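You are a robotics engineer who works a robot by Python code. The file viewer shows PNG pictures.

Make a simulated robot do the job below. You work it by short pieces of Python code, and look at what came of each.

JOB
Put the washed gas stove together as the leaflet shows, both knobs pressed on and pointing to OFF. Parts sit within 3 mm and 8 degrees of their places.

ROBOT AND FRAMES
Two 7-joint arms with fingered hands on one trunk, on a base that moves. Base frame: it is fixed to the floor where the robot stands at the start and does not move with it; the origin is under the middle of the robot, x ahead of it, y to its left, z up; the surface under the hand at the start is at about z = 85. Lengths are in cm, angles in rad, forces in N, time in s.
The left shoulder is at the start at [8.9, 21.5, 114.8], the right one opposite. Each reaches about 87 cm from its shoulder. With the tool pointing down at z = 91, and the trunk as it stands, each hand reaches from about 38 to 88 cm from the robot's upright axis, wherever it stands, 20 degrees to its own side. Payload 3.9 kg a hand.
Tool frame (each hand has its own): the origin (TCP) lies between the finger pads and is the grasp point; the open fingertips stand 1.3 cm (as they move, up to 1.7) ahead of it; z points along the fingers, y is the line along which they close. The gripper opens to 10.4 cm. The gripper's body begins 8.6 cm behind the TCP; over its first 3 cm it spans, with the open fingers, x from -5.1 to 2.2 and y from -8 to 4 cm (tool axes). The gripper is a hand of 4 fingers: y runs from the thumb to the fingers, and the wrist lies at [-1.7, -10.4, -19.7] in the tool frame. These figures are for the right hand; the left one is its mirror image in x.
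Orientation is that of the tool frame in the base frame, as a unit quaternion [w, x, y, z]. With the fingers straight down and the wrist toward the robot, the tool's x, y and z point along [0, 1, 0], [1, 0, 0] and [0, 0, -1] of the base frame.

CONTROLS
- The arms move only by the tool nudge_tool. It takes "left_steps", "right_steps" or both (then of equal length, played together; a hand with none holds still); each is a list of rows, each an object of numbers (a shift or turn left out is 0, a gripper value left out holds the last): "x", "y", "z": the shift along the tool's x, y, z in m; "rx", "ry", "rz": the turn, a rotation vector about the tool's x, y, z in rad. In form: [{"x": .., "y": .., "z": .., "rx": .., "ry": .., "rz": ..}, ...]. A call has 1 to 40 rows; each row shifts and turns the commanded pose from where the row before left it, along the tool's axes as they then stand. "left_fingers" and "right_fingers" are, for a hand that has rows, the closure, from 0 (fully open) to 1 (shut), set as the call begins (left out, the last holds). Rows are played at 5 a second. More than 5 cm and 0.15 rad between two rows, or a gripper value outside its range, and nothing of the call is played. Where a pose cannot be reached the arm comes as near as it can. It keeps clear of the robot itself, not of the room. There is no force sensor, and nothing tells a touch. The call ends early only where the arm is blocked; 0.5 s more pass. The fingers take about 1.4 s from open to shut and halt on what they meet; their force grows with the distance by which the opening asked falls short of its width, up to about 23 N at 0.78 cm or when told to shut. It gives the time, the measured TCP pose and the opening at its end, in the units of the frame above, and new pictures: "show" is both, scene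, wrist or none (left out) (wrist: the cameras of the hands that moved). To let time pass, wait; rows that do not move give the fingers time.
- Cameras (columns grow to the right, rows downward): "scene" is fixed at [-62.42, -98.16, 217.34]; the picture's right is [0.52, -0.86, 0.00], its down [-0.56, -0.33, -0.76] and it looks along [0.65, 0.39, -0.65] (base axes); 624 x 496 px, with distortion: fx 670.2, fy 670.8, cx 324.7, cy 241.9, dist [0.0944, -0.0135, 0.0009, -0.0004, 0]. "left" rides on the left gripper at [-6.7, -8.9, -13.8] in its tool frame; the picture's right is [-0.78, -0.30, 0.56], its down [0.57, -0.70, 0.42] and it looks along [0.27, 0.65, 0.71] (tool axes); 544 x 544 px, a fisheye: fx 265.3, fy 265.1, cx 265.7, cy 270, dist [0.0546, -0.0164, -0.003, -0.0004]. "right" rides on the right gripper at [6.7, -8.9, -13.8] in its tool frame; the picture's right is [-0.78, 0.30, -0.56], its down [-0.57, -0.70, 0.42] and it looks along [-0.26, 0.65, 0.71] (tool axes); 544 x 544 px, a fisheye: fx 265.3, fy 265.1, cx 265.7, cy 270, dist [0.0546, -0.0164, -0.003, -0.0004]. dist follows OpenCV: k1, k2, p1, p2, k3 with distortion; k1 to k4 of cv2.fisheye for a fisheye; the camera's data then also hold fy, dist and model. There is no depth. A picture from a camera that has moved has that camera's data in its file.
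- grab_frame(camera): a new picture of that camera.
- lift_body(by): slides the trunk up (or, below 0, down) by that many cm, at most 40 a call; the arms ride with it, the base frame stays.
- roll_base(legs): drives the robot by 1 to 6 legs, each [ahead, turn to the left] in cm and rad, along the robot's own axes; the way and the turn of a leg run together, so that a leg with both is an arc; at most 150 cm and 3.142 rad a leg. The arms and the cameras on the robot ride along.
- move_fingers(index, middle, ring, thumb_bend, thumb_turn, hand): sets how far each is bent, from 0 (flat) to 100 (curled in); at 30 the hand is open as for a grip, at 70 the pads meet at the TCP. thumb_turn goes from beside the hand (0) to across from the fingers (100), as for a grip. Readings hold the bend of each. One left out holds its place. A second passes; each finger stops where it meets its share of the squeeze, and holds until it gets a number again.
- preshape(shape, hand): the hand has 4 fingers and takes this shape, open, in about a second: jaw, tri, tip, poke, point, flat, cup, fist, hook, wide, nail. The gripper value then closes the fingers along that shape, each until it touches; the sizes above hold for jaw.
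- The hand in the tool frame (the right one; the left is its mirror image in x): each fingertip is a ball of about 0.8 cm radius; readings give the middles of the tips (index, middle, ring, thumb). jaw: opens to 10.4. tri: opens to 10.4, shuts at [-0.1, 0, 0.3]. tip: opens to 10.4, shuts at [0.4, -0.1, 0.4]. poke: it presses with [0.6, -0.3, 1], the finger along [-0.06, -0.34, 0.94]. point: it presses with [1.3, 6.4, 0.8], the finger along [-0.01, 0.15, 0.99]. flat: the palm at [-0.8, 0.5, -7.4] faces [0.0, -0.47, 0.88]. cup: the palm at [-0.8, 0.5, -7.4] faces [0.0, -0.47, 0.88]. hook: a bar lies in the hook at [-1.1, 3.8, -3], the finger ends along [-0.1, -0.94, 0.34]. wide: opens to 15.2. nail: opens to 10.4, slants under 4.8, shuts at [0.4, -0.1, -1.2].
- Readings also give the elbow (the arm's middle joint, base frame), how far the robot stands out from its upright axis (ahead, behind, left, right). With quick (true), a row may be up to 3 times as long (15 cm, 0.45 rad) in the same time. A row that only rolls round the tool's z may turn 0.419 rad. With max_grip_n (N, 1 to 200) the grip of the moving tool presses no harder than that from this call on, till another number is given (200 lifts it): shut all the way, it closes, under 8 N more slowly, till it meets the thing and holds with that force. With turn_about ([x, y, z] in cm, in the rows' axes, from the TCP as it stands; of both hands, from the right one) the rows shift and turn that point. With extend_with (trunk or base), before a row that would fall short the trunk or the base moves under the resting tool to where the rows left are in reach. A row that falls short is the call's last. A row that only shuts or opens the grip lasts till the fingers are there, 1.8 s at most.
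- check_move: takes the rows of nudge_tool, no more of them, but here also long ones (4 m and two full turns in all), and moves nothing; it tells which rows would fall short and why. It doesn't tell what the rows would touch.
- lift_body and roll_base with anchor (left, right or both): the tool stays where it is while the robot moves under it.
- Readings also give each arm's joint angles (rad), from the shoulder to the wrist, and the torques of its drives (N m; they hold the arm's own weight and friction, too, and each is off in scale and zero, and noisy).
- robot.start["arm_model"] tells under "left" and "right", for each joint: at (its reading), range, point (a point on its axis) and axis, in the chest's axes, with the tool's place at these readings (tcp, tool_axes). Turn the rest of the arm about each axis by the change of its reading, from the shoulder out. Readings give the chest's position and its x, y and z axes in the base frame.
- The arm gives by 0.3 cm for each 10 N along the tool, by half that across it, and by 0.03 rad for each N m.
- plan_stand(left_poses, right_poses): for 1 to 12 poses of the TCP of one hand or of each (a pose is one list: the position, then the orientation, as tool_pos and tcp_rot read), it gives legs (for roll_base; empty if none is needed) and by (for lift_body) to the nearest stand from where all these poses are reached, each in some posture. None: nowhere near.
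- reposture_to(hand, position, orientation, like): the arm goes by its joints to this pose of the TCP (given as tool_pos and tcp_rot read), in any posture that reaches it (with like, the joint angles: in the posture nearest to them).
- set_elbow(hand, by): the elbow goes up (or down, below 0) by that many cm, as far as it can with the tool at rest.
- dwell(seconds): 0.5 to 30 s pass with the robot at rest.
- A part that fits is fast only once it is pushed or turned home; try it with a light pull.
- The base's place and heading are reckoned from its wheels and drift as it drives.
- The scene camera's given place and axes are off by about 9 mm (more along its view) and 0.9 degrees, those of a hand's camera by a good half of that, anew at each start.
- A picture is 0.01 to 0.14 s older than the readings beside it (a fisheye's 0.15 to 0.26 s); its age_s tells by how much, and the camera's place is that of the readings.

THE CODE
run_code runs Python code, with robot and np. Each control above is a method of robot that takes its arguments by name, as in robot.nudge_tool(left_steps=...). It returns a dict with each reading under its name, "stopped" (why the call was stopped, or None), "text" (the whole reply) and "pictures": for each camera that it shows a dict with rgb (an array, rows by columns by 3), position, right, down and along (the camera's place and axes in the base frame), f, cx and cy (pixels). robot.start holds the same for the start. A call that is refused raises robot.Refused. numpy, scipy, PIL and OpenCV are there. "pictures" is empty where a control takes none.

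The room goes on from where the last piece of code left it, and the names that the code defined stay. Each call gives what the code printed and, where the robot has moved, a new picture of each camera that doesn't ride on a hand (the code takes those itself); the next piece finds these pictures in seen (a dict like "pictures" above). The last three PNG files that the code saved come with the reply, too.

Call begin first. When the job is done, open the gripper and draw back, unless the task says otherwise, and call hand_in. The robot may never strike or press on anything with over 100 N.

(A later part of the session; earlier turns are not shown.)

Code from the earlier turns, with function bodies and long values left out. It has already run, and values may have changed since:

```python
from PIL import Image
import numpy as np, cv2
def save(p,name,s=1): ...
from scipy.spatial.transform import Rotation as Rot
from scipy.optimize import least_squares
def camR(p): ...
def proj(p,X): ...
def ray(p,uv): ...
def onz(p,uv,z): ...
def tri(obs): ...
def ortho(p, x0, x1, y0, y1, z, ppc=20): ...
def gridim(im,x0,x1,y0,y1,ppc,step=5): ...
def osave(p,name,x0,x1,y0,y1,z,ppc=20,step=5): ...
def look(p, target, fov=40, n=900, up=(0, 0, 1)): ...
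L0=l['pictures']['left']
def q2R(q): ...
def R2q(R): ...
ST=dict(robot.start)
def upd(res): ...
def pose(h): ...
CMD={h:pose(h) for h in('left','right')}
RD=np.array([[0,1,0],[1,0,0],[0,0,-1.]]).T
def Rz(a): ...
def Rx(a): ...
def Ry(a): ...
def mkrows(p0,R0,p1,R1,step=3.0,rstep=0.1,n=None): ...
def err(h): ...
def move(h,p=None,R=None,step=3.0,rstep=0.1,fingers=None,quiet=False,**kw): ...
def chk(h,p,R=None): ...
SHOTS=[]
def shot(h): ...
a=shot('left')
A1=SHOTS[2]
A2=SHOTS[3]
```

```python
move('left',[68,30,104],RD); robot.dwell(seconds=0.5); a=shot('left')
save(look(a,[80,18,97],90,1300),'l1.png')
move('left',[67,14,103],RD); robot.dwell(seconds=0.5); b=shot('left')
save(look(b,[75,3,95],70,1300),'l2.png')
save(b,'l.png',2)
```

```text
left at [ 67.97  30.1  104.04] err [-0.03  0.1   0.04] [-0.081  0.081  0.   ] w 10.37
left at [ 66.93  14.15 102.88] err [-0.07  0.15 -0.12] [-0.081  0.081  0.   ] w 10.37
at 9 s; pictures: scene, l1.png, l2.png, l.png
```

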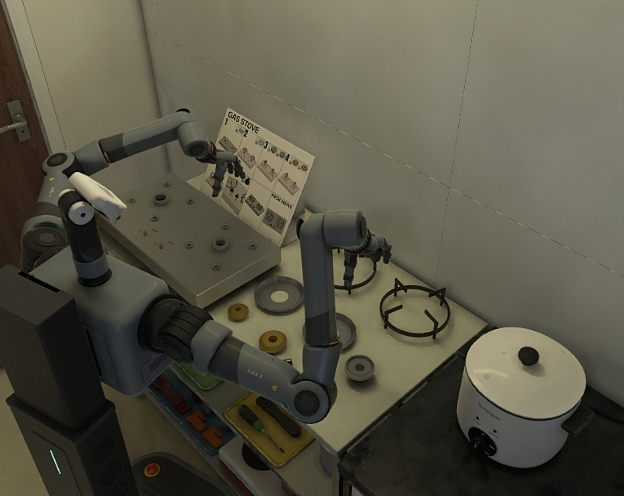

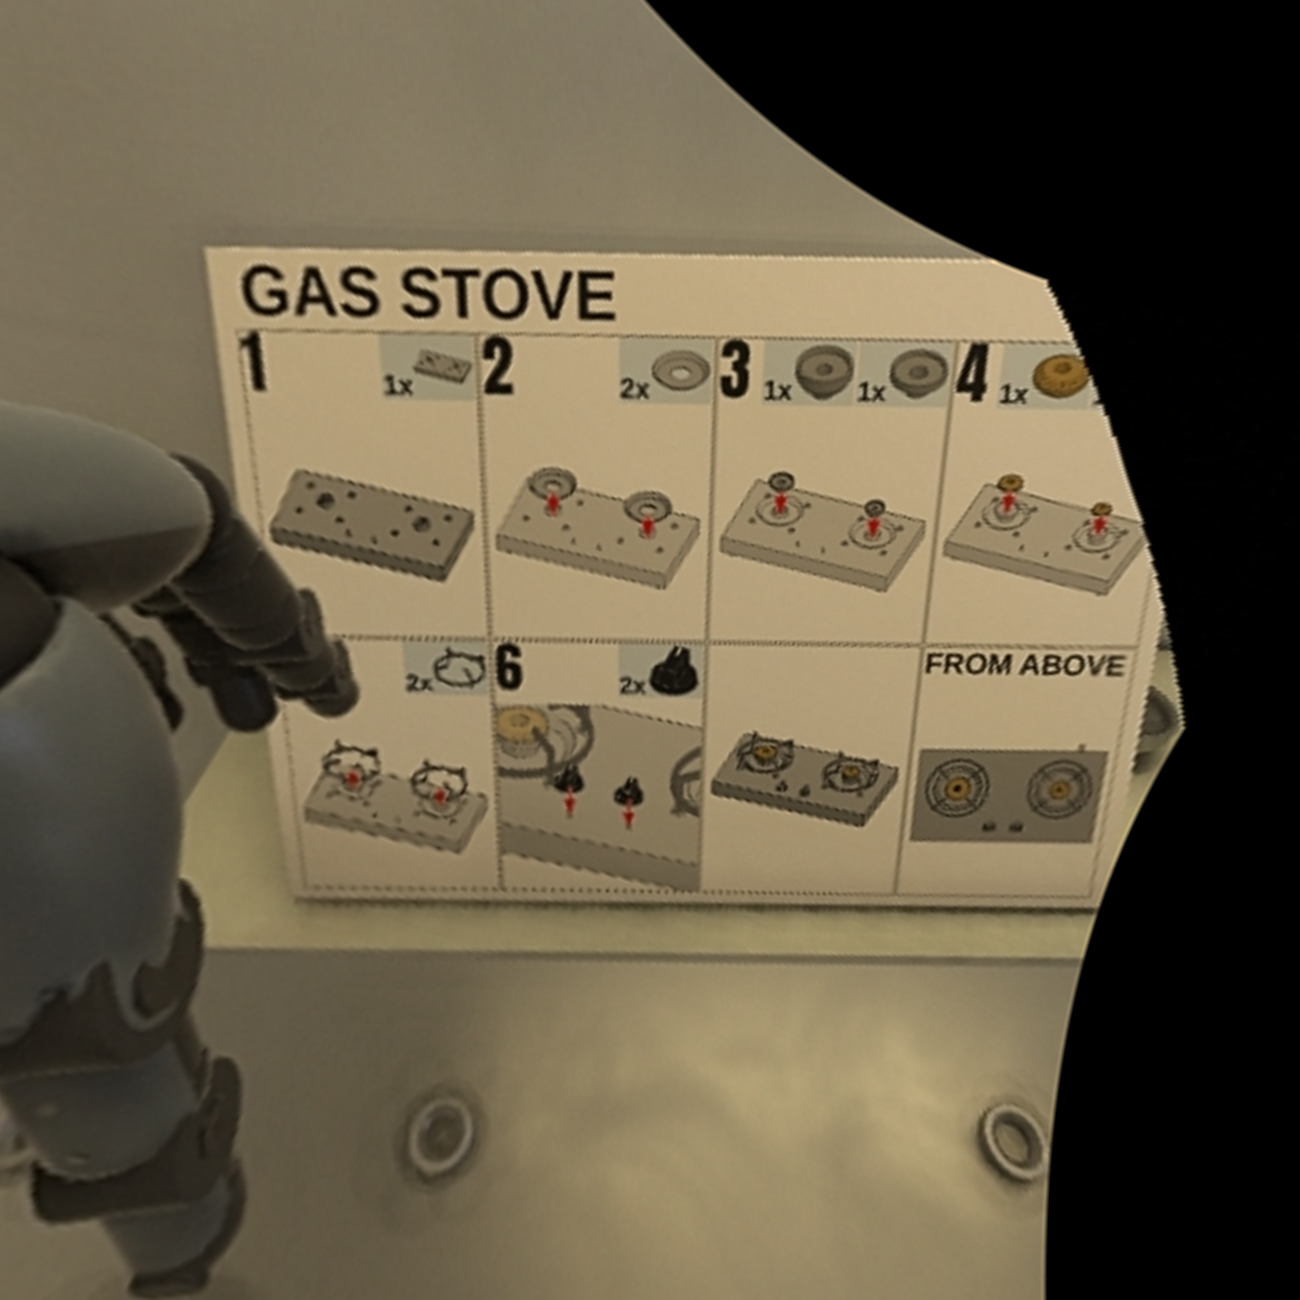

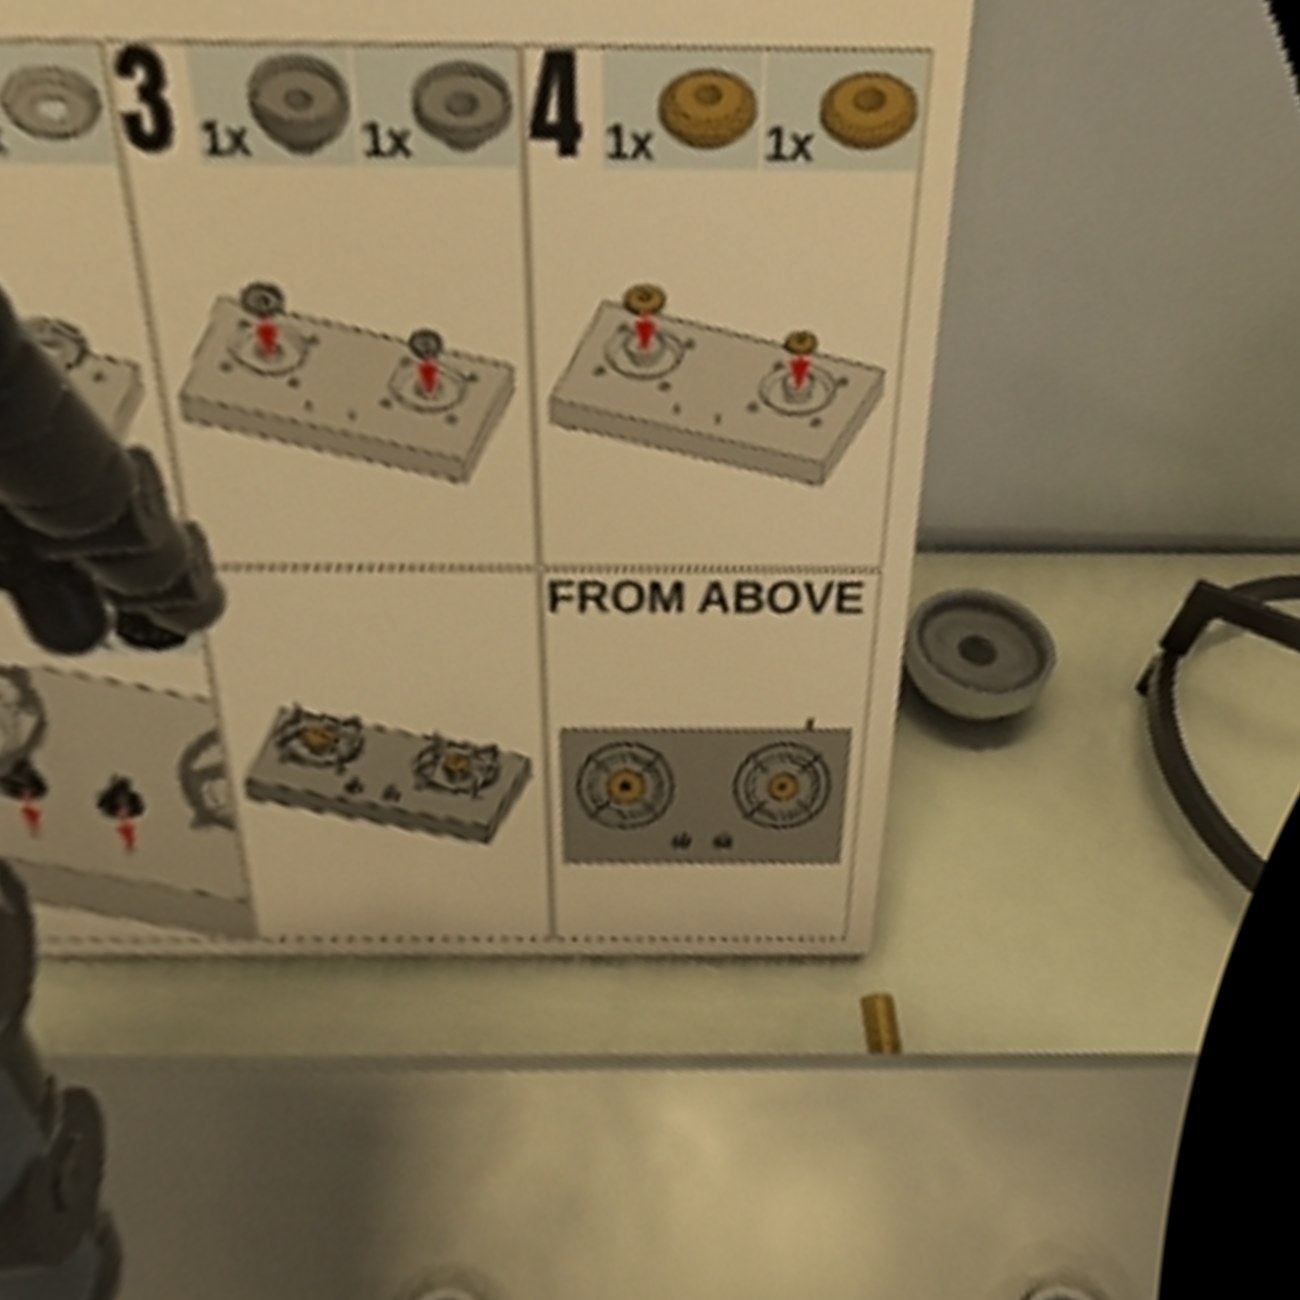

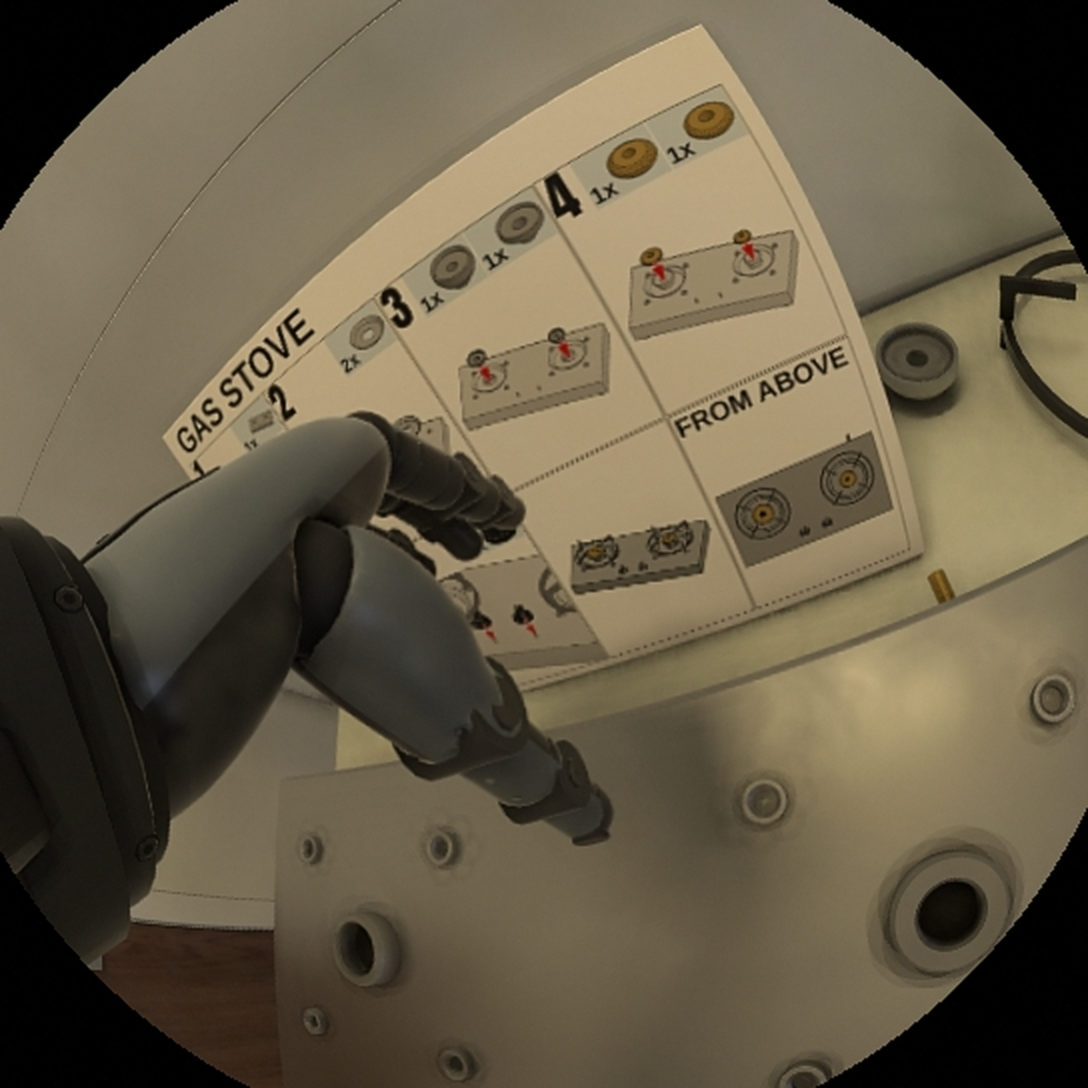

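```python
def settle(): upd(robot.dwell(seconds=0.6))
def reach(h,p,R):
    p0,R0=CMD[h]
    rows=mkrows(p0,R0,np.array(p,float),R,5,0.15)
    t=robot.check_move(**{h+'_steps':rows})['text']
    return t.startswith('every row is in reach'),t
views=[([55,22,106],Rz(-15)@RD),([48,36,104],Rz(-15)@RD),([46,40,106],Rz(-50)@RD),([45,30,108],Rz(-40)@Ry(15)@RD),
       ([42,34,104],Rz(10)@RD),([48,40,108],Rz(35)@RD),([52,42,108],Rz(10)@Ry(20)@RD),([45,36,110],Rz(-10)@Rx(-20)@RD),([50,34,108],Rz(-15)@Rx(20)@RD),([40,30,112],Rz(-15)@Ry(20)@RD)]
for p,R in views:
    ok,t=reach('left',p,R)
    if not ok: print('skip',p,t); continue
    move('left',p,R); settle(); shot('left')
print(len(SHOTS))
def sheet(ps,name,cols=4,s=1):
    ims=[np.array(Image.fromarray(p['rgb'] if isinstance(p,dict) else p)) for p in ps]
    h,w=ims[0].shape[:2]; rows=(len(ims)+cols-1)//cols
    W=np.zeros((rows*h,cols*w,3),np.uint8)
    for i,im in enumerate(ims): W[i//cols*h:i//cols*h+h,i%cols*w:i%cols*w+w]=im
    im=Image.fromarray(W)
    if s!=1: im=im.resize((int(im.width*s),int(im.height*s)),Image.LANCZOS)
    im.save(name)
sheet(SHOTS[6:],'l.png',4,0.8)
```

```text
left at [ 54.98  22.09 106.14] err [-0.02  0.09  0.14] [ 0.23  -0.112 -0.114] w 10.37
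skip [48, 36, 104] left hand would fall short: row 3, 4 (row 3: joint 7 at its end (1 is at the shoulder); short by 1.1 cm and 0.017 rad; another posture of the arm reaches the last pose; with extend_with the robot looks for a place from which the rows are in reach)
left fingertips at the last pose, as now bent (base frame): [[53.4, 33.4, 103.7], [54.1, 35.6, 103.6], [54.7, 37.9, 104.0], [42.2, 37.6, 103.9]]
skip [46, 40, 106] left hand would fall short: row 1, 2, 3, 4, 5 (row 1: joint 7 at its end (1 is at the shoulder); short by 0.4 cm and 0.017 rad; another posture of the arm reaches the last pose; with extend_with the robot looks for a place from which the rows are in reach)
left fingertips at the last pose, as now bent (base frame): [[48.9, 34.8, 105.7], [50.7, 36.2, 105.6], [52.5, 37.7, 106.0], [42.1, 44.6, 105.9]]
skip [45, 30, 108] left hand would fall short: row 2, 3, 4 (row 2: joint 7 at its end (1 is at the shoulder); short by 1.9 cm and 0.07 rad; another posture of the arm reaches the last pose; with extend_with the robot looks for a place from which the rows are in reach)
left fingertips at the last pose, as now bent (base frame): [[48.5, 25.5, 106.2], [50.1, 27.2, 106.0], [51.7, 29.0, 106.4], [40.5, 33.8, 109.4]]
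left at [ 42.02  34.03 103.99] err [ 0.02  0.03 -0.01] [-0.06  -0.249  0.139] w 10.37
left at [ 48.07  40.04 108.01] err [0.07 0.04 0.01] [-0.207 -0.15  -0.026] w 10.37
left at [ 51.95  42.03 108.19] err [-0.05  0.03  0.19] [0.024 0.357 0.12 ] w 10.37
left at [ 44.85  36.18 110.  ] err [-0.15  0.18  0.  ] [ 0.198 -0.242  0.318] w 10.37
skip [50, 34, 108] left hand would fall short: row 1, 2, 3, 4, 5 (row 1: joint 7 at its end (1 is at the shoulder); short by 0.7 cm and 0.105 rad; another posture of the arm reaches the last pose; with extend_with the robot looks for a place from which the rows are in reach)
left fingertips at the last pose, as now bent (base frame): [[55.5, 31.5, 107.3], [56.1, 33.6, 108.0], [56.7, 35.7, 109.2], [44.2, 35.6, 107.9]]
left at [ 39.99  29.94 111.95] err [-0.01 -0.06 -0.05] [-0.276  0.01  -0.142] w 10.37
12
at 25 s; pictures: scene, l.png
```

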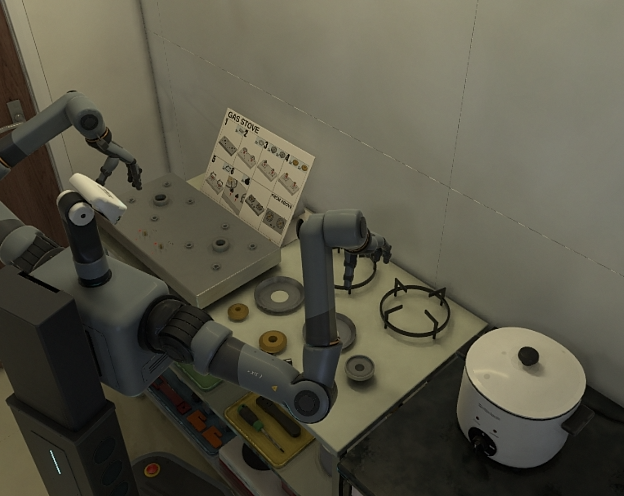

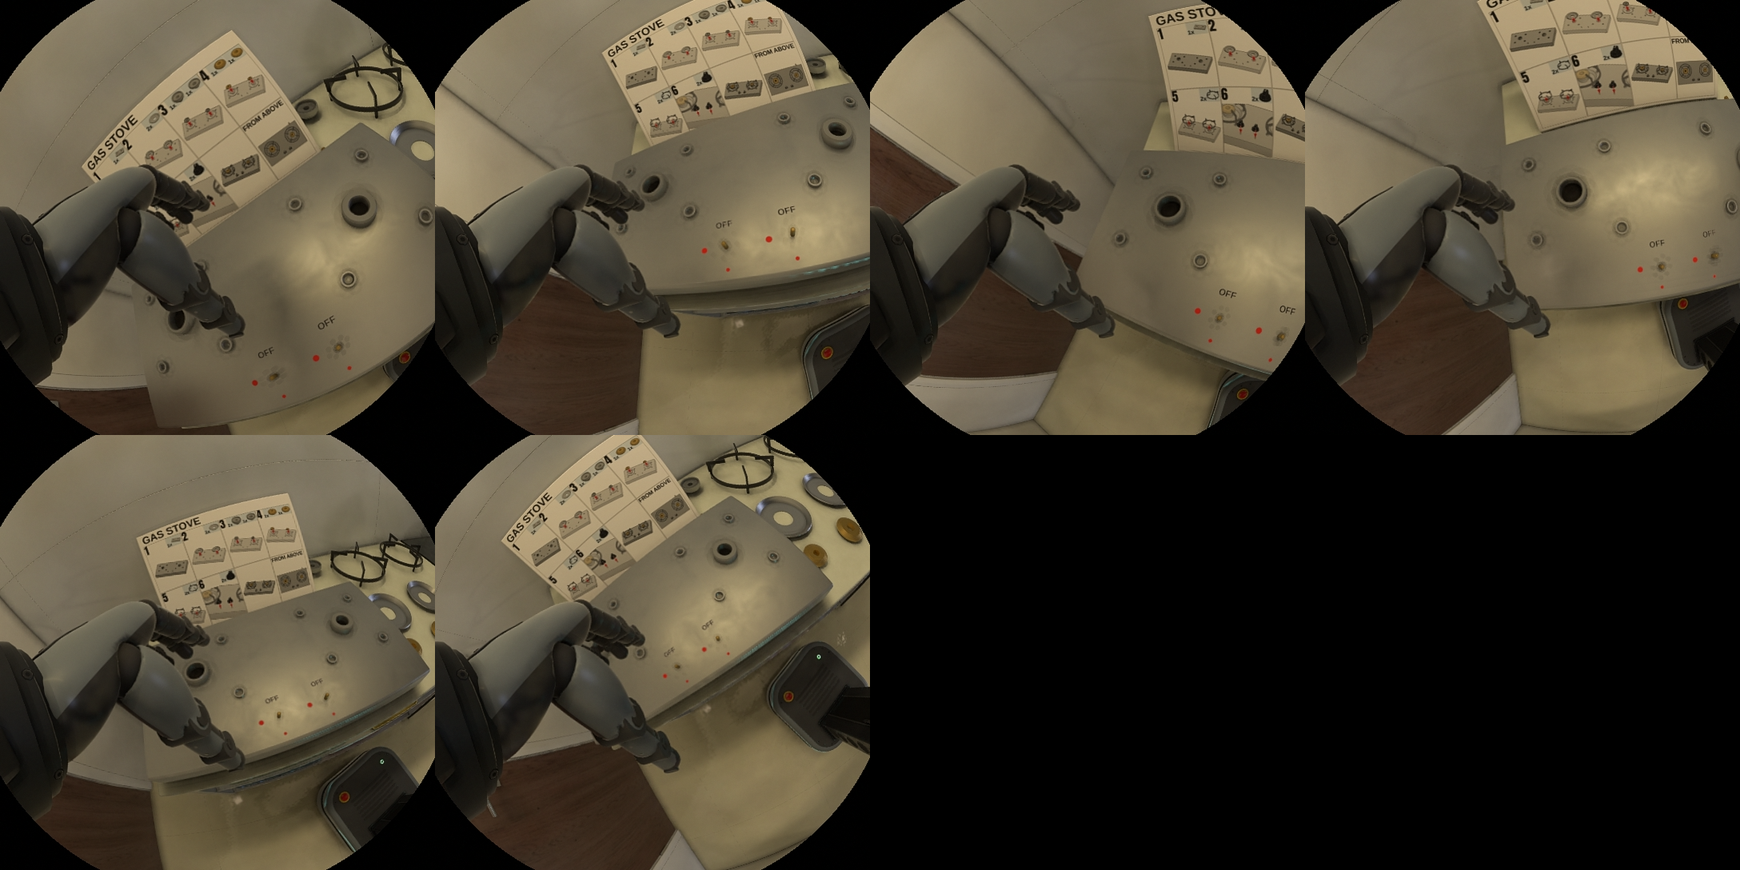

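```python
AM=robot.start['arm_model']
def fk(h,q,full=False):
    m=AM[h];R=np.eye(3);t=np.zeros(3);pts=[];axs=[]
    for i in range(7):
        a=np.array(m['axis'][i]);a=a/np.linalg.norm(a);p=np.array(m['point'][i])
        pts.append(R@p+t);axs.append(R@a)
        Ri=Rot.from_rotvec(a*(q[i]-m['at'][i])).as_matrix()
        t=t+R@(p-Ri@p);R=R@Ri
    C=np.array(ST['chest axes']).T;c=np.array(ST['chest position'])
    P=C@(R@np.array(m['tcp'])+t)+c;RR=C@R@np.array(m['tool_axes']).T
    if full: return P,RR,np.array(pts)@C.T+c,np.array(axs)@C.T
    return P,RR
print(fk('left',ST['left_joint angles']),pose('left'),ST['left_joint angles'],ST['chest position'],ST['robot x, y, heading'])
def redblobs(p):
    im=p['rgb'].astype(float); s=(im[...,0]-im[...,1])/(im[...,0]+im[...,1]+20)
    m=((s>0.26)&(im[...,1]-im[...,2]<0.35*(im[...,0]-im[...,2]))).astype(np.uint8)
    n,lab,st,ce=cv2.connectedComponentsWithStats(m)
    out=[]
    red=(im[...,0]-im[...,1])
    for i in range(1,n):
        if st[i,4]>200: continue
        mm=cv2.dilate((lab==i).astype(np.uint8),np.ones((5,5)))>0
        ring=(cv2.dilate(mm.astype(np.uint8),np.ones((3,3)))>0)&~mm
        w=np.clip(red-np.median(red[ring])-3,0,None)*mm
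        if w.sum()<60: continue
        yy,xx=np.nonzero(mm); ww=w[yy,xx]
        out.append([(xx*ww).sum()/ww.sum(),(yy*ww).sum()/ww.sum(),st[i,4]])
    return np.array(out).reshape(-1,3)
for p in SHOTS: p['red']=redblobs(p)
print(SHOTS[3]['red'],SHOTS[2]['red'])
```

```text
(array([ 39.911,  30.022, 112.021]), array([[ 0.262,  0.908, -0.328],
       [ 0.965, -0.246,  0.088],
       [-0.001, -0.34 , -0.94 ]])) (array([ 39.99,  29.93, 111.97]), array([[ 0.261,  0.907, -0.33 ],
       [ 0.965, -0.247,  0.085],
       [-0.005, -0.341, -0.94 ]])) [0.461, 1.758, 0.08, 1.881, -1.258, 1.702, -2.927] [-0.02, 0.02, 112.05] [0.12, -0.18, 0.0]
[[434.547  92.661   5.   ]
 [410.488  95.887   6.   ]
 [382.573 116.524   8.   ]
 [356.742 121.932   7.   ]
 [327.957 144.01    7.   ]
 [302.781 150.927   8.   ]
 [360.627 219.158   3.   ]
 [344.076 222.502   4.   ]
 [311.979 235.563   6.   ]
 [289.713 240.449   5.   ]
 [462.075 405.1    35.   ]
 [491.443 420.789  12.   ]
 [393.029 424.629  33.   ]
 [421.912 442.689  10.   ]
 [506.69  452.395  63.   ]
 [ 78.364 512.015   2.   ]] [[360.802 171.45    9.   ]
 [334.925 177.371   9.   ]
 [306.965 199.17    8.   ]
 [282.753 205.305   8.   ]
 [258.188 225.114   6.   ]
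 [237.277 230.531   2.   ]
 [292.137 286.476   2.   ]
 [277.962 288.891   1.   ]
 [251.792 297.734   1.   ]
 [234.067 300.403   3.   ]
 [339.786 464.465  19.   ]
 [288.004 467.803  18.   ]
 [458.41  478.798  54.   ]
 [362.442 481.736   4.   ]
 [307.303 485.412   4.   ]
 [ 71.921 507.605   1.   ]
 [ 81.074 514.618   1.   ]]
at 25 s; pictures: none, as the robot has not moved
```

```python
A1=SHOTS[2];A2=SHOTS[3]
pairs=[((434.547,92.661),(360.802,171.45)),((410.488,95.887),(334.925,177.371)),((382.573,116.524),(306.965,199.17)),((356.742,121.932),(282.753,205.305)),((327.957,144.01),(258.188,225.114)),((302.781,150.927),(237.277,230.531)),
((360.627,219.158),(292.137,286.476)),((344.076,222.502),(277.962,288.891)),((311.979,235.563),(251.792,297.734)),((289.713,240.449),(234.067,300.403)),
((393.029,424.629),(288.004,467.803)),((421.912,442.689),(307.303,485.412)),((462.075,405.1),(339.786,464.465)),((491.443,420.789),(362.442,481.736))]
PTS=np.array([tri([(A2,np.array(a)),(A1,np.array(b))])[0] for a,b in pairs]); print(PTS)
CAL={'left':np.zeros(6),'right':np.zeros(6)}
NOM={}
for h,p in(('left',SHOTS[0]),('right',SHOTS[1])):
    NOM[h]=(p['tR'].T@(np.array(p['position'])-p['tp']),p['tR'].T@camR(p)); print(h,NOM[h])
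def cal(p,c=None):
    if p['cam']=='scene': return p
    if c is None: c=CAL[p['cam']]
    q=dict(p); R=p['R0']; 
    q['position']=p['p0']+R@c[:3]; R=R@Rot.from_rotvec(c[3:6]).as_matrix()
    q['right'],q['down'],q['along']=R.T
    return q
def prep(p):
    U,_,V=np.linalg.svd(camR(p)); p['R0']=U@V; p['p0']=np.array(p['position'],float); p['red']=redblobs(p)
for p in SHOTS: prep(p)
def shot(h):
    p=dict(robot.grab_frame(camera=h)['pictures'][h])
    p['cam']=h;p['id']=len(SHOTS);SHOTS.append(p)
    if h=='scene': return p
    p['tp'],p['tR']=pose(h); p['joints']=list(ST[h+'_joint angles']); p['base']=list(ST['robot x, y, heading'])
    prep(p)
    return cal(p)
def assoc(ids,thr):
    O=[]
    for i in ids:
        p=cal(SHOTS[i]); uv=proj(p,PTS)
        for j in range(len(PTS)):
            if len(p['red'])==0: continue
            d=np.linalg.norm(p['red'][:,:2]-uv[j],axis=1);k=d.argmin()
            if d[k]<thr and p['red'][k,2]>=2: O.append((i,j,p['red'][k,:2]))
    return O
def ba(O,hs):
    global PTS
    ids=sorted(set(o[0] for o in O))
    G={i:(np.array([o[1] for o in O if o[0]==i]),np.array([o[2] for o in O if o[0]==i])) for i in ids}
    n=len(PTS)
    def f(x):
        C={h:x[6*k:6*k+6] for k,h in enumerate(hs)};P=x[6*len(hs):6*len(hs)+3*n].reshape(-1,3);E=x[6*len(hs)+3*n:].reshape(-1,6)
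        r=[]
        for k,i in enumerate(ids):
            p=cal(SHOTS[i],C[SHOTS[i]['cam']]+E[k]); r.append(((proj(p,P[G[i][0]])-G[i][1])/0.25).ravel())
        for h in hs: r.append(C[h]/np.array([.4,.4,.4,.008,.008,.008]))
        r.append((E/np.array([.05,.05,.05,.0015,.0015,.0015])).ravel())
        return np.concatenate(r)
    x0=np.concatenate([CAL[h] for h in hs]+[PTS.ravel(),np.zeros(6*len(ids))])
    s=least_squares(f,x0,loss='soft_l1',x_scale='jac'); x=s.x
    cov=np.linalg.pinv(s.jac.T@s.jac); sd=np.sqrt(np.diag(cov))
    for k,h in enumerate(hs): CAL[h]=x[6*k:6*k+6]; print(h,CAL[h][:3],np.degrees(CAL[h][3:]),'sd',sd[6*k:6*k+3],np.degrees(sd[6*k+3:6*k+6]))
    PTS=x[6*len(hs):6*len(hs)+3*n].reshape(-1,3)
    E=x[6*len(hs)+3*n:].reshape(-1,6)
    for k,i in enumerate(ids):
        e=proj(cal(SHOTS[i]),PTS[G[i][0]])-G[i][1]; e2=proj(cal(SHOTS[i],CAL[SHOTS[i]['cam']]+E[k]),PTS[G[i][0]])-G[i][1]
        print(i,SHOTS[i]['cam'],len(e),'rms',np.sqrt((e**2).mean()).round(2),np.sqrt((e2**2).mean()).round(2),E[k,:3],np.degrees(E[k,3:]))
lids=[p['id'] for p in SHOTS if p['cam']=='left']
ba(assoc(lids,7),['left']);ba(assoc(lids,3),['left']);print(PTS)
```

```text
[[ 78.167  -2.205 101.59 ]
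 [ 79.696   1.759 102.537]
 [ 80.654   7.602 101.571]
 [ 82.193  11.548 102.502]
 [ 83.176  17.369 101.63 ]
 [ 84.827  21.279 102.434]
 [ 76.412  20.141  89.484]
 [ 77.486  22.871  90.143]
 [ 79.286  28.96   90.472]
 [ 80.925  32.894  91.276]
 [ 45.77   31.938  93.045]
 [ 42.196  29.917  92.955]
 [ 43.582  24.028  92.686]
 [ 39.977  21.981  92.607]]
left (array([ -6.539,  -8.979, -13.628]), array([[-0.776,  0.572,  0.266],
       [-0.295, -0.701,  0.649],
       [ 0.558,  0.425,  0.713]]))
right (array([  6.75,  -9.  , -13.74]), array([[-0.776, -0.573, -0.263],
       [ 0.297, -0.701,  0.649],
       [-0.556,  0.425,  0.714]]))
left [ 0.225  0.054 -0.195] [ 0.238  0.422 -0.645] sd [0.096 0.115 0.141] [0.102 0.105 0.112]
0 left 5 rms 0.45 0.07 [-0.025 -0.001  0.046] [ 0.071 -0.048  0.049]
2 left 12 rms 0.45 0.07 [0.03  0.039 0.049] [-0.073  0.043 -0.006]
3 left 14 rms 0.67 0.06 [-0.111 -0.009 -0.028] [ 0.002 -0.048 -0.098]
4 left 10 rms 0.23 0.09 [ 0.009 -0.019  0.066] [-0.007  0.    -0.025]
5 left 6 rms 1.16 0.05 [ 0.056 -0.087 -0.03 ] [0.11  0.083 0.006]
6 left 12 rms 0.99 0.05 [-0.001  0.125 -0.081] [-0.103 -0.001 -0.015]
7 left 14 rms 0.35 0.04 [ 0.043 -0.007 -0.021] [-0.012  0.038 -0.005]
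8 left 10 rms 0.47 0.04 [-0.053 -0.02  -0.012] [ 0.057 -0.035 -0.037]
9 left 12 rms 0.5 0.04 [ 0.017  0.023 -0.031] [0.025 0.062 0.079]
10 left 14 rms 0.72 0.07 [-0.05   0.008  0.072] [-0.048 -0.129  0.003]
11 left 14 rms 0.2 0.05 [ 0.026 -0.007 -0.001] [-0.006  0.016  0.027]
left [ 0.225  0.054 -0.195] [ 0.238  0.422 -0.645] sd [0.096 0.115 0.141] [0.102 0.105 0.112]
0 left 5 rms 0.45 0.07 [-0.025 -0.001  0.046] [ 0.071 -0.048  0.049]
2 left 12 rms 0.45 0.07 [0.03  0.039 0.049] [-0.073  0.043 -0.006]
3 left 14 rms 0.67 0.06 [-0.111 -0.009 -0.028] [ 0.002 -0.048 -0.098]
4 left 10 rms 0.23 0.09 [ 0.009 -0.019  0.066] [-0.007  0.    -0.025]
5 left 6 rms 1.16 0.05 [ 0.056 -0.087 -0.03 ] [0.11  0.083 0.006]
6 left 12 rms 0.99 0.05 [-0.001  0.125 -0.081] [-0.103 -0.001 -0.015]
7 left 14 rms 0.35 0.04 [ 0.043 -0.007 -0.021] [-0.012  0.038 -0.005]
8 left 10 rms 0.47 0.04 [-0.053 -0.02  -0.012] [ 0.057 -0.035 -0.037]
9 left 12 rms 0.5 0.04 [ 0.017  0.023 -0.031] [0.025 0.062 0.079]
10 left 14 rms 0.72 0.07 [-0.05   0.008  0.072] [-0.048 -0.129  0.003]
11 left 14 rms 0.2 0.05 [ 0.026 -0.007 -0.001] [-0.006  0.016  0.027]
[[ 77.917  -2.565 102.057]
 [ 79.465   1.387 102.908]
 [ 80.429   7.198 101.848]
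 [ 81.996  11.142 102.684]
 [ 83.005  16.941 101.708]
 [ 84.599  20.88  102.493]
 [ 76.352  19.51   89.388]
 [ 77.445  22.253  89.946]
 [ 79.244  28.402  90.197]
 [ 80.753  32.35   91.039]
 [ 45.557  31.473  92.189]
 [ 41.93   29.384  92.184]
 [ 43.373  23.361  92.191]
 [ 39.747  21.269  92.19 ]]
at 25 s; pictures: none, as the robot has not moved
```

```python
for p in SHOTS:
    print(p['id'],p['cam'],p['tR'].T@(p['p0']-p['tp']),np.degrees(Rot.from_matrix((p['tR'].T@p['R0'])@NOM[p['cam']][1].T).as_rotvec()), fk(p['cam'],p['joints'])[0]-p['tp'])
osave(cal(SHOTS[3]),'l1.png',30,75,-10,55,92.2,20)
osave(cal(SHOTS[6]),'l2.png',36,50,18,36,92.2,70,1)
osave(cal(SHOTS[7]),'l3.png',36,54,16,36,92.2,60,1)
```

```text
0 left [ -6.539  -8.979 -13.628] [-0. -0.  0.] [-0.051  0.168 -0.227]
1 right [  6.75  -9.   -13.74] [ 0. -0.  0.] [-0.085  0.037 -0.243]
2 left [ -6.659  -8.819 -13.738] [-0.068  0.11   0.045] [ 0.01   0.005 -0.11 ]
3 left [ -6.818  -8.84  -13.531] [0.054 0.195 0.134] [ 0.057 -0.017 -0.143]
4 left [ -6.569  -8.929 -13.628] [-0.082  0.087  0.069] [-0.021  0.118 -0.297]
5 left [ -6.499  -8.839 -13.708] [-0.037  0.055 -0.025] [ 0.042 -0.013 -0.056]
6 left [ -6.665  -8.779 -13.607] [-0.047  0.008  0.069] [-0.087  0.029 -0.31 ]
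7 left [ -6.527  -8.989 -13.652] [-0.022 -0.045  0.141] [-0.136  0.042 -0.309]
8 left [ -6.558  -8.953 -13.582] [ 0.143 -0.24   0.138] [-0.08   0.092 -0.355]
9 left [ -6.639  -8.658 -13.653] [ 0.123 -0.033 -0.089] [-0.053 -0.021 -0.516]
10 left [ -6.622  -8.945 -13.795] [ 0.082 -0.116  0.206] [-0.016 -0.009 -0.157]
11 left [ -6.581  -8.881 -13.819] [0.021 0.042 0.002] [-0.079  0.092  0.051]
at 25 s; pictures: l1.png, l2.png, l3.png
```

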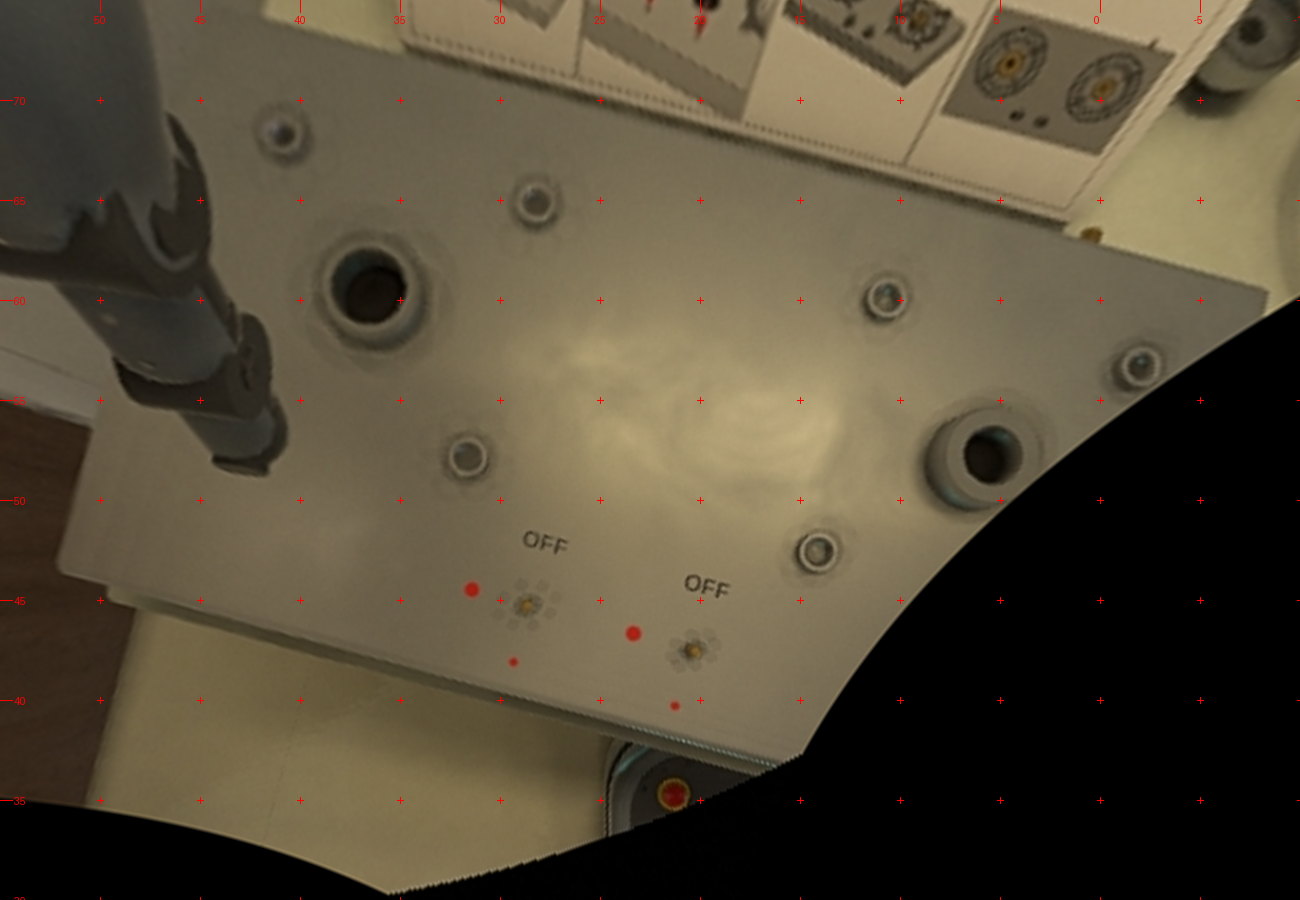

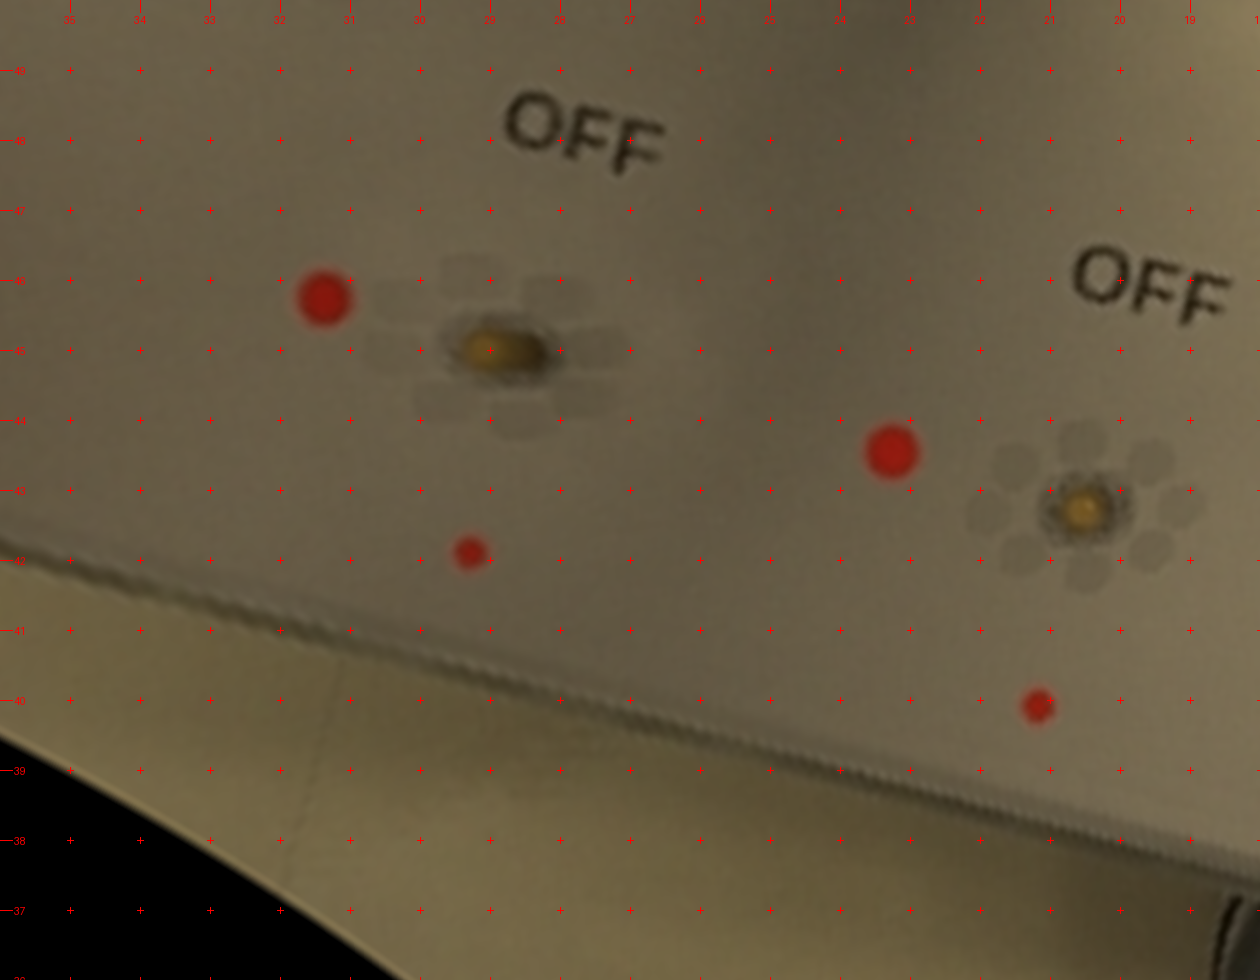

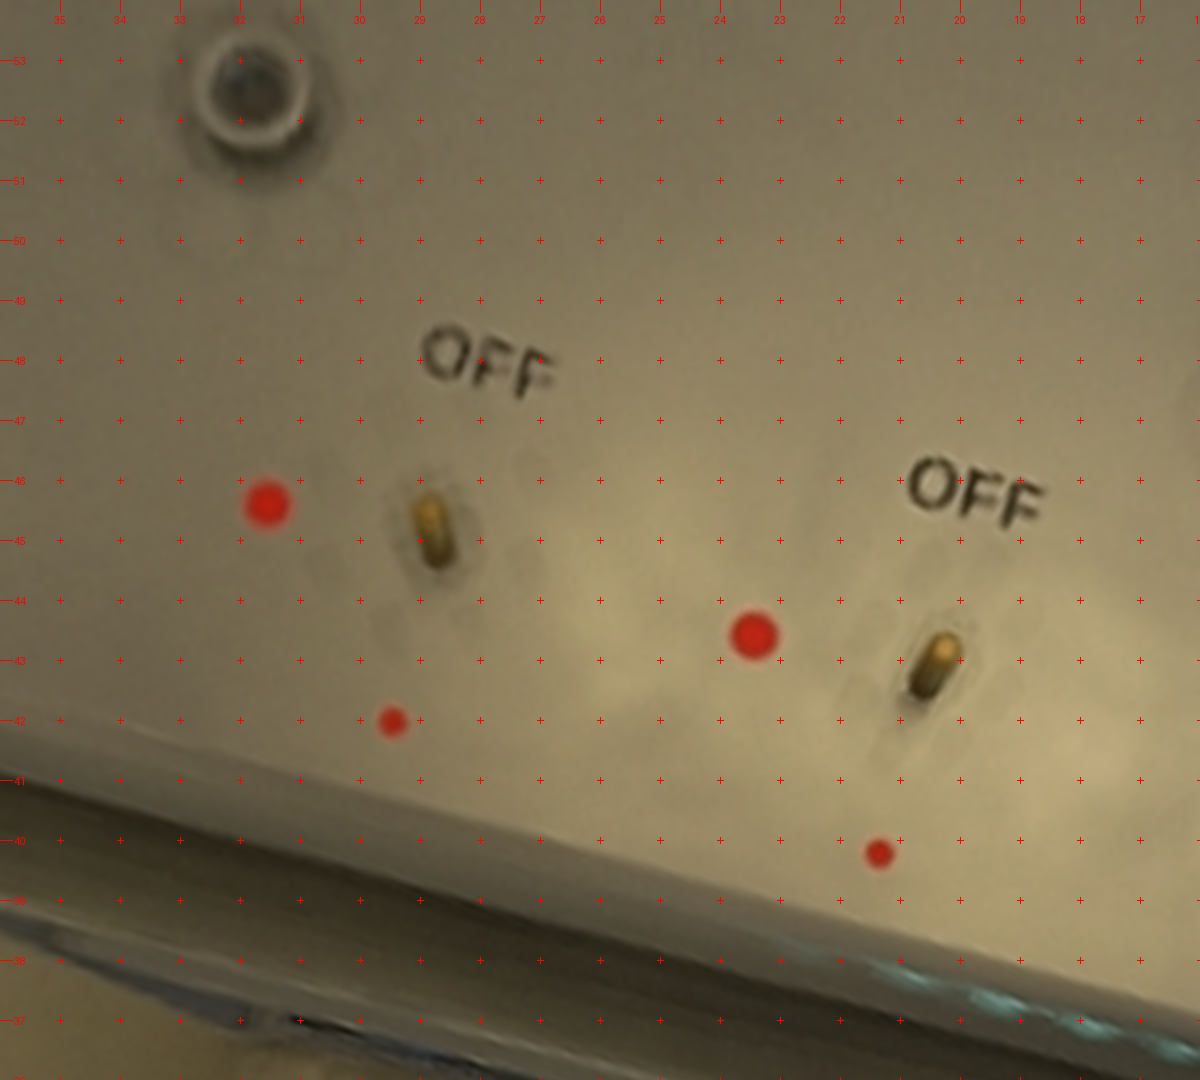

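```python
views=[([50,12,110],RD),([52,-2,104],RD),([66,-8,104],Rz(-20)@RD),([56,-14,104],Rz(-15)@RD),([44,-12,102],Rz(-15)@RD),([42,-22,104],Rz(-20)@RD)]
i0=len(SHOTS)
for p,R in views:
    ok,t=reach('left',p,R)
    if not ok: print('skip',p,t); continue
    if p[0]>60: print('not near leaflet'); continue
    move('left',p,R); settle(); shot('left'); print(ST['left_joint angles'],ST['left_elbow'])
sheet(SHOTS[i0:],'l.png',3,1.1)
```

```text
left at [ 50.03  11.89 109.92] err [ 0.03 -0.11 -0.08] [-0.081 -0.243  0.081] w 10.37
[1.274, 1.182, -0.607, 1.974, -1.873, 1.712, -2.185] [28.61, 43.12, 115.99]
left at [ 52.2   -1.94 103.81] err [ 0.2   0.06 -0.19] [0.162 0.    0.081] w 10.37
[1.433, 0.754, -0.88, 1.796, -2.108, 1.717, -1.96] [36.06, 32.47, 115.11]
not near leaflet
left at [ 56.02 -14.03 103.82] err [ 0.02 -0.03 -0.18] [0.412 0.027 0.046] w 10.37
[1.566, 0.433, -0.944, 1.377, -2.129, 1.518, -2.231] [38.0, 22.27, 115.48]
left at [ 44.05 -11.94 101.94] err [ 0.05  0.06 -0.06] [ 0.161 -0.021  0.137] w 10.37
[1.525, 0.539, -0.967, 1.833, -2.093, 1.672, -1.918] [37.69, 26.08, 114.94]
left at [ 42.02 -21.94 103.94] err [ 0.02  0.06 -0.06] [0.253 0.038 0.05 ] w 10.37
[1.691, 0.255, -0.993, 1.541, -2.093, 1.632, -1.951] [37.46, 16.57, 117.6]
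at 36 s; pictures: scene, l.png
```

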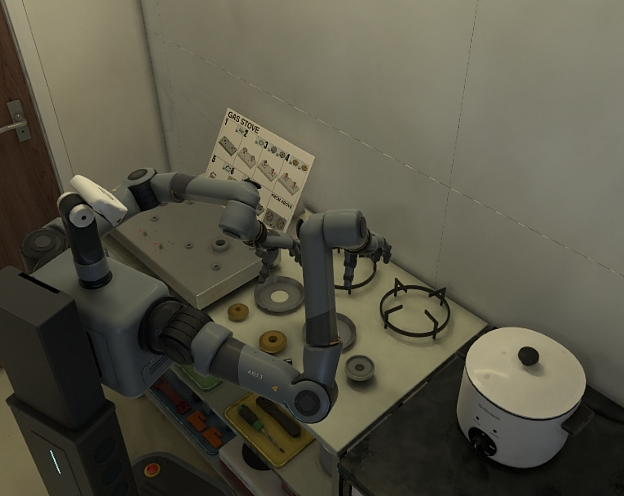

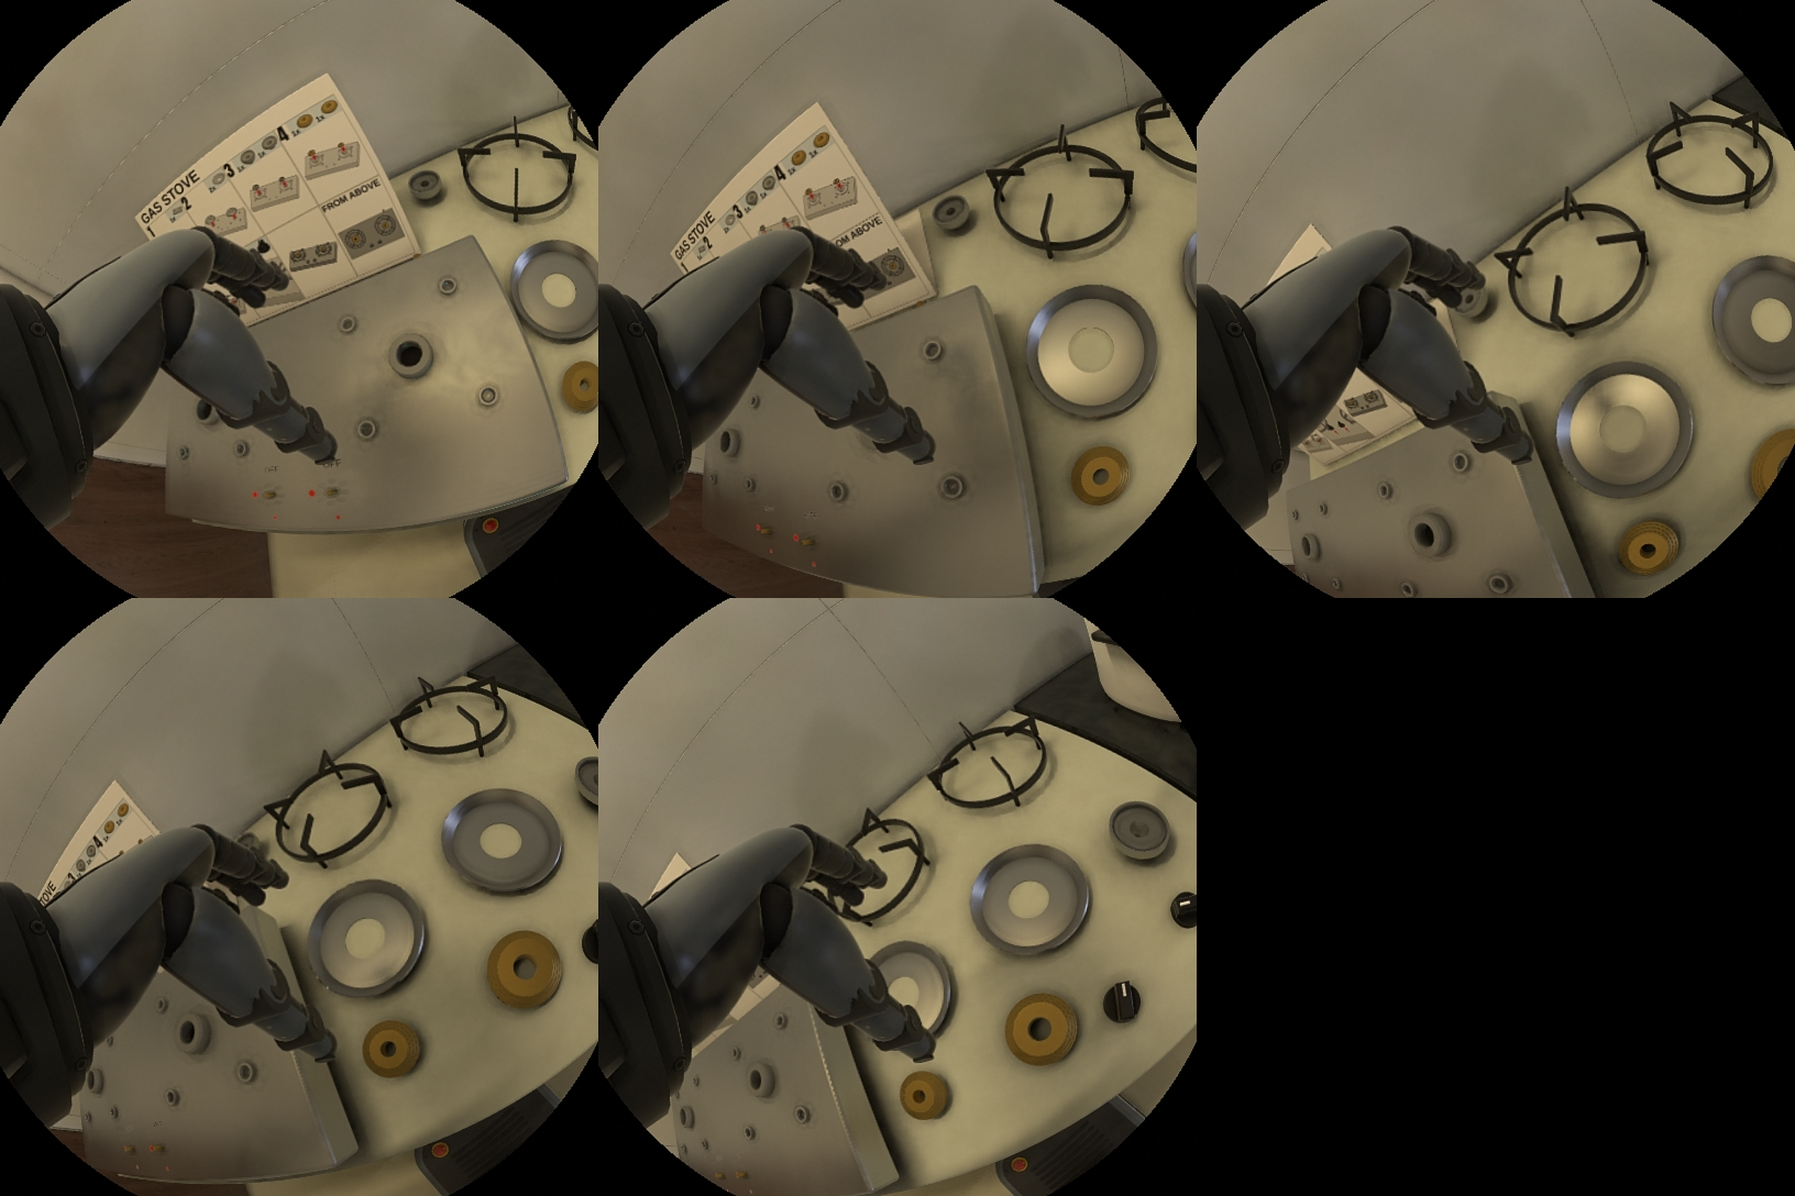

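```python
def zoom(items,name,n=450,cols=4):
    ims=[]
    for i,t,size in items:
        p=cal(SHOTS[i]) if isinstance(i,int) else i
        d=np.linalg.norm(np.array(t)-p['position'])
        v=np.array(t)-p['position']; up=(0,0,1) if np.hypot(v[0],v[1])>0.25*d else (1,0,0)
        im=look(p,t,np.degrees(2*np.arctan(size/2/d)),n,up)['rgb']
        im=np.clip((im/255.)**0.75*255*1.1,0,255).astype(np.uint8)
        ims.append(im)
    sheet(ims,name,cols)
zoom([(13,[50,-15,86],18),(15,[50,-15,86],18),(12,[50,-15,86],18),(15,[45,-34,86],18),
      (15,[34,-23,86],11),(16,[34,-23,86],11),(15,[37.5,-9.5,86],9),(14,[37.5,-9.5,86],9),
      (16,[37,-49,87],11),(5,[77.5,-12,87],9),(16,[29.5,-31,86],7),(16,[28,-43,86],7)],'l1.png')
zoom([(13,[69,-25,87],26),(15,[69,-25,87],26),(14,[69,-25,87],26),(15,[63,-52,87],26),(16,[63,-52,87],26),(1,[63,-52,87],26)],'l2.png',600,3)
```

```text
at 36 s; pictures: l1.png, l2.png
```

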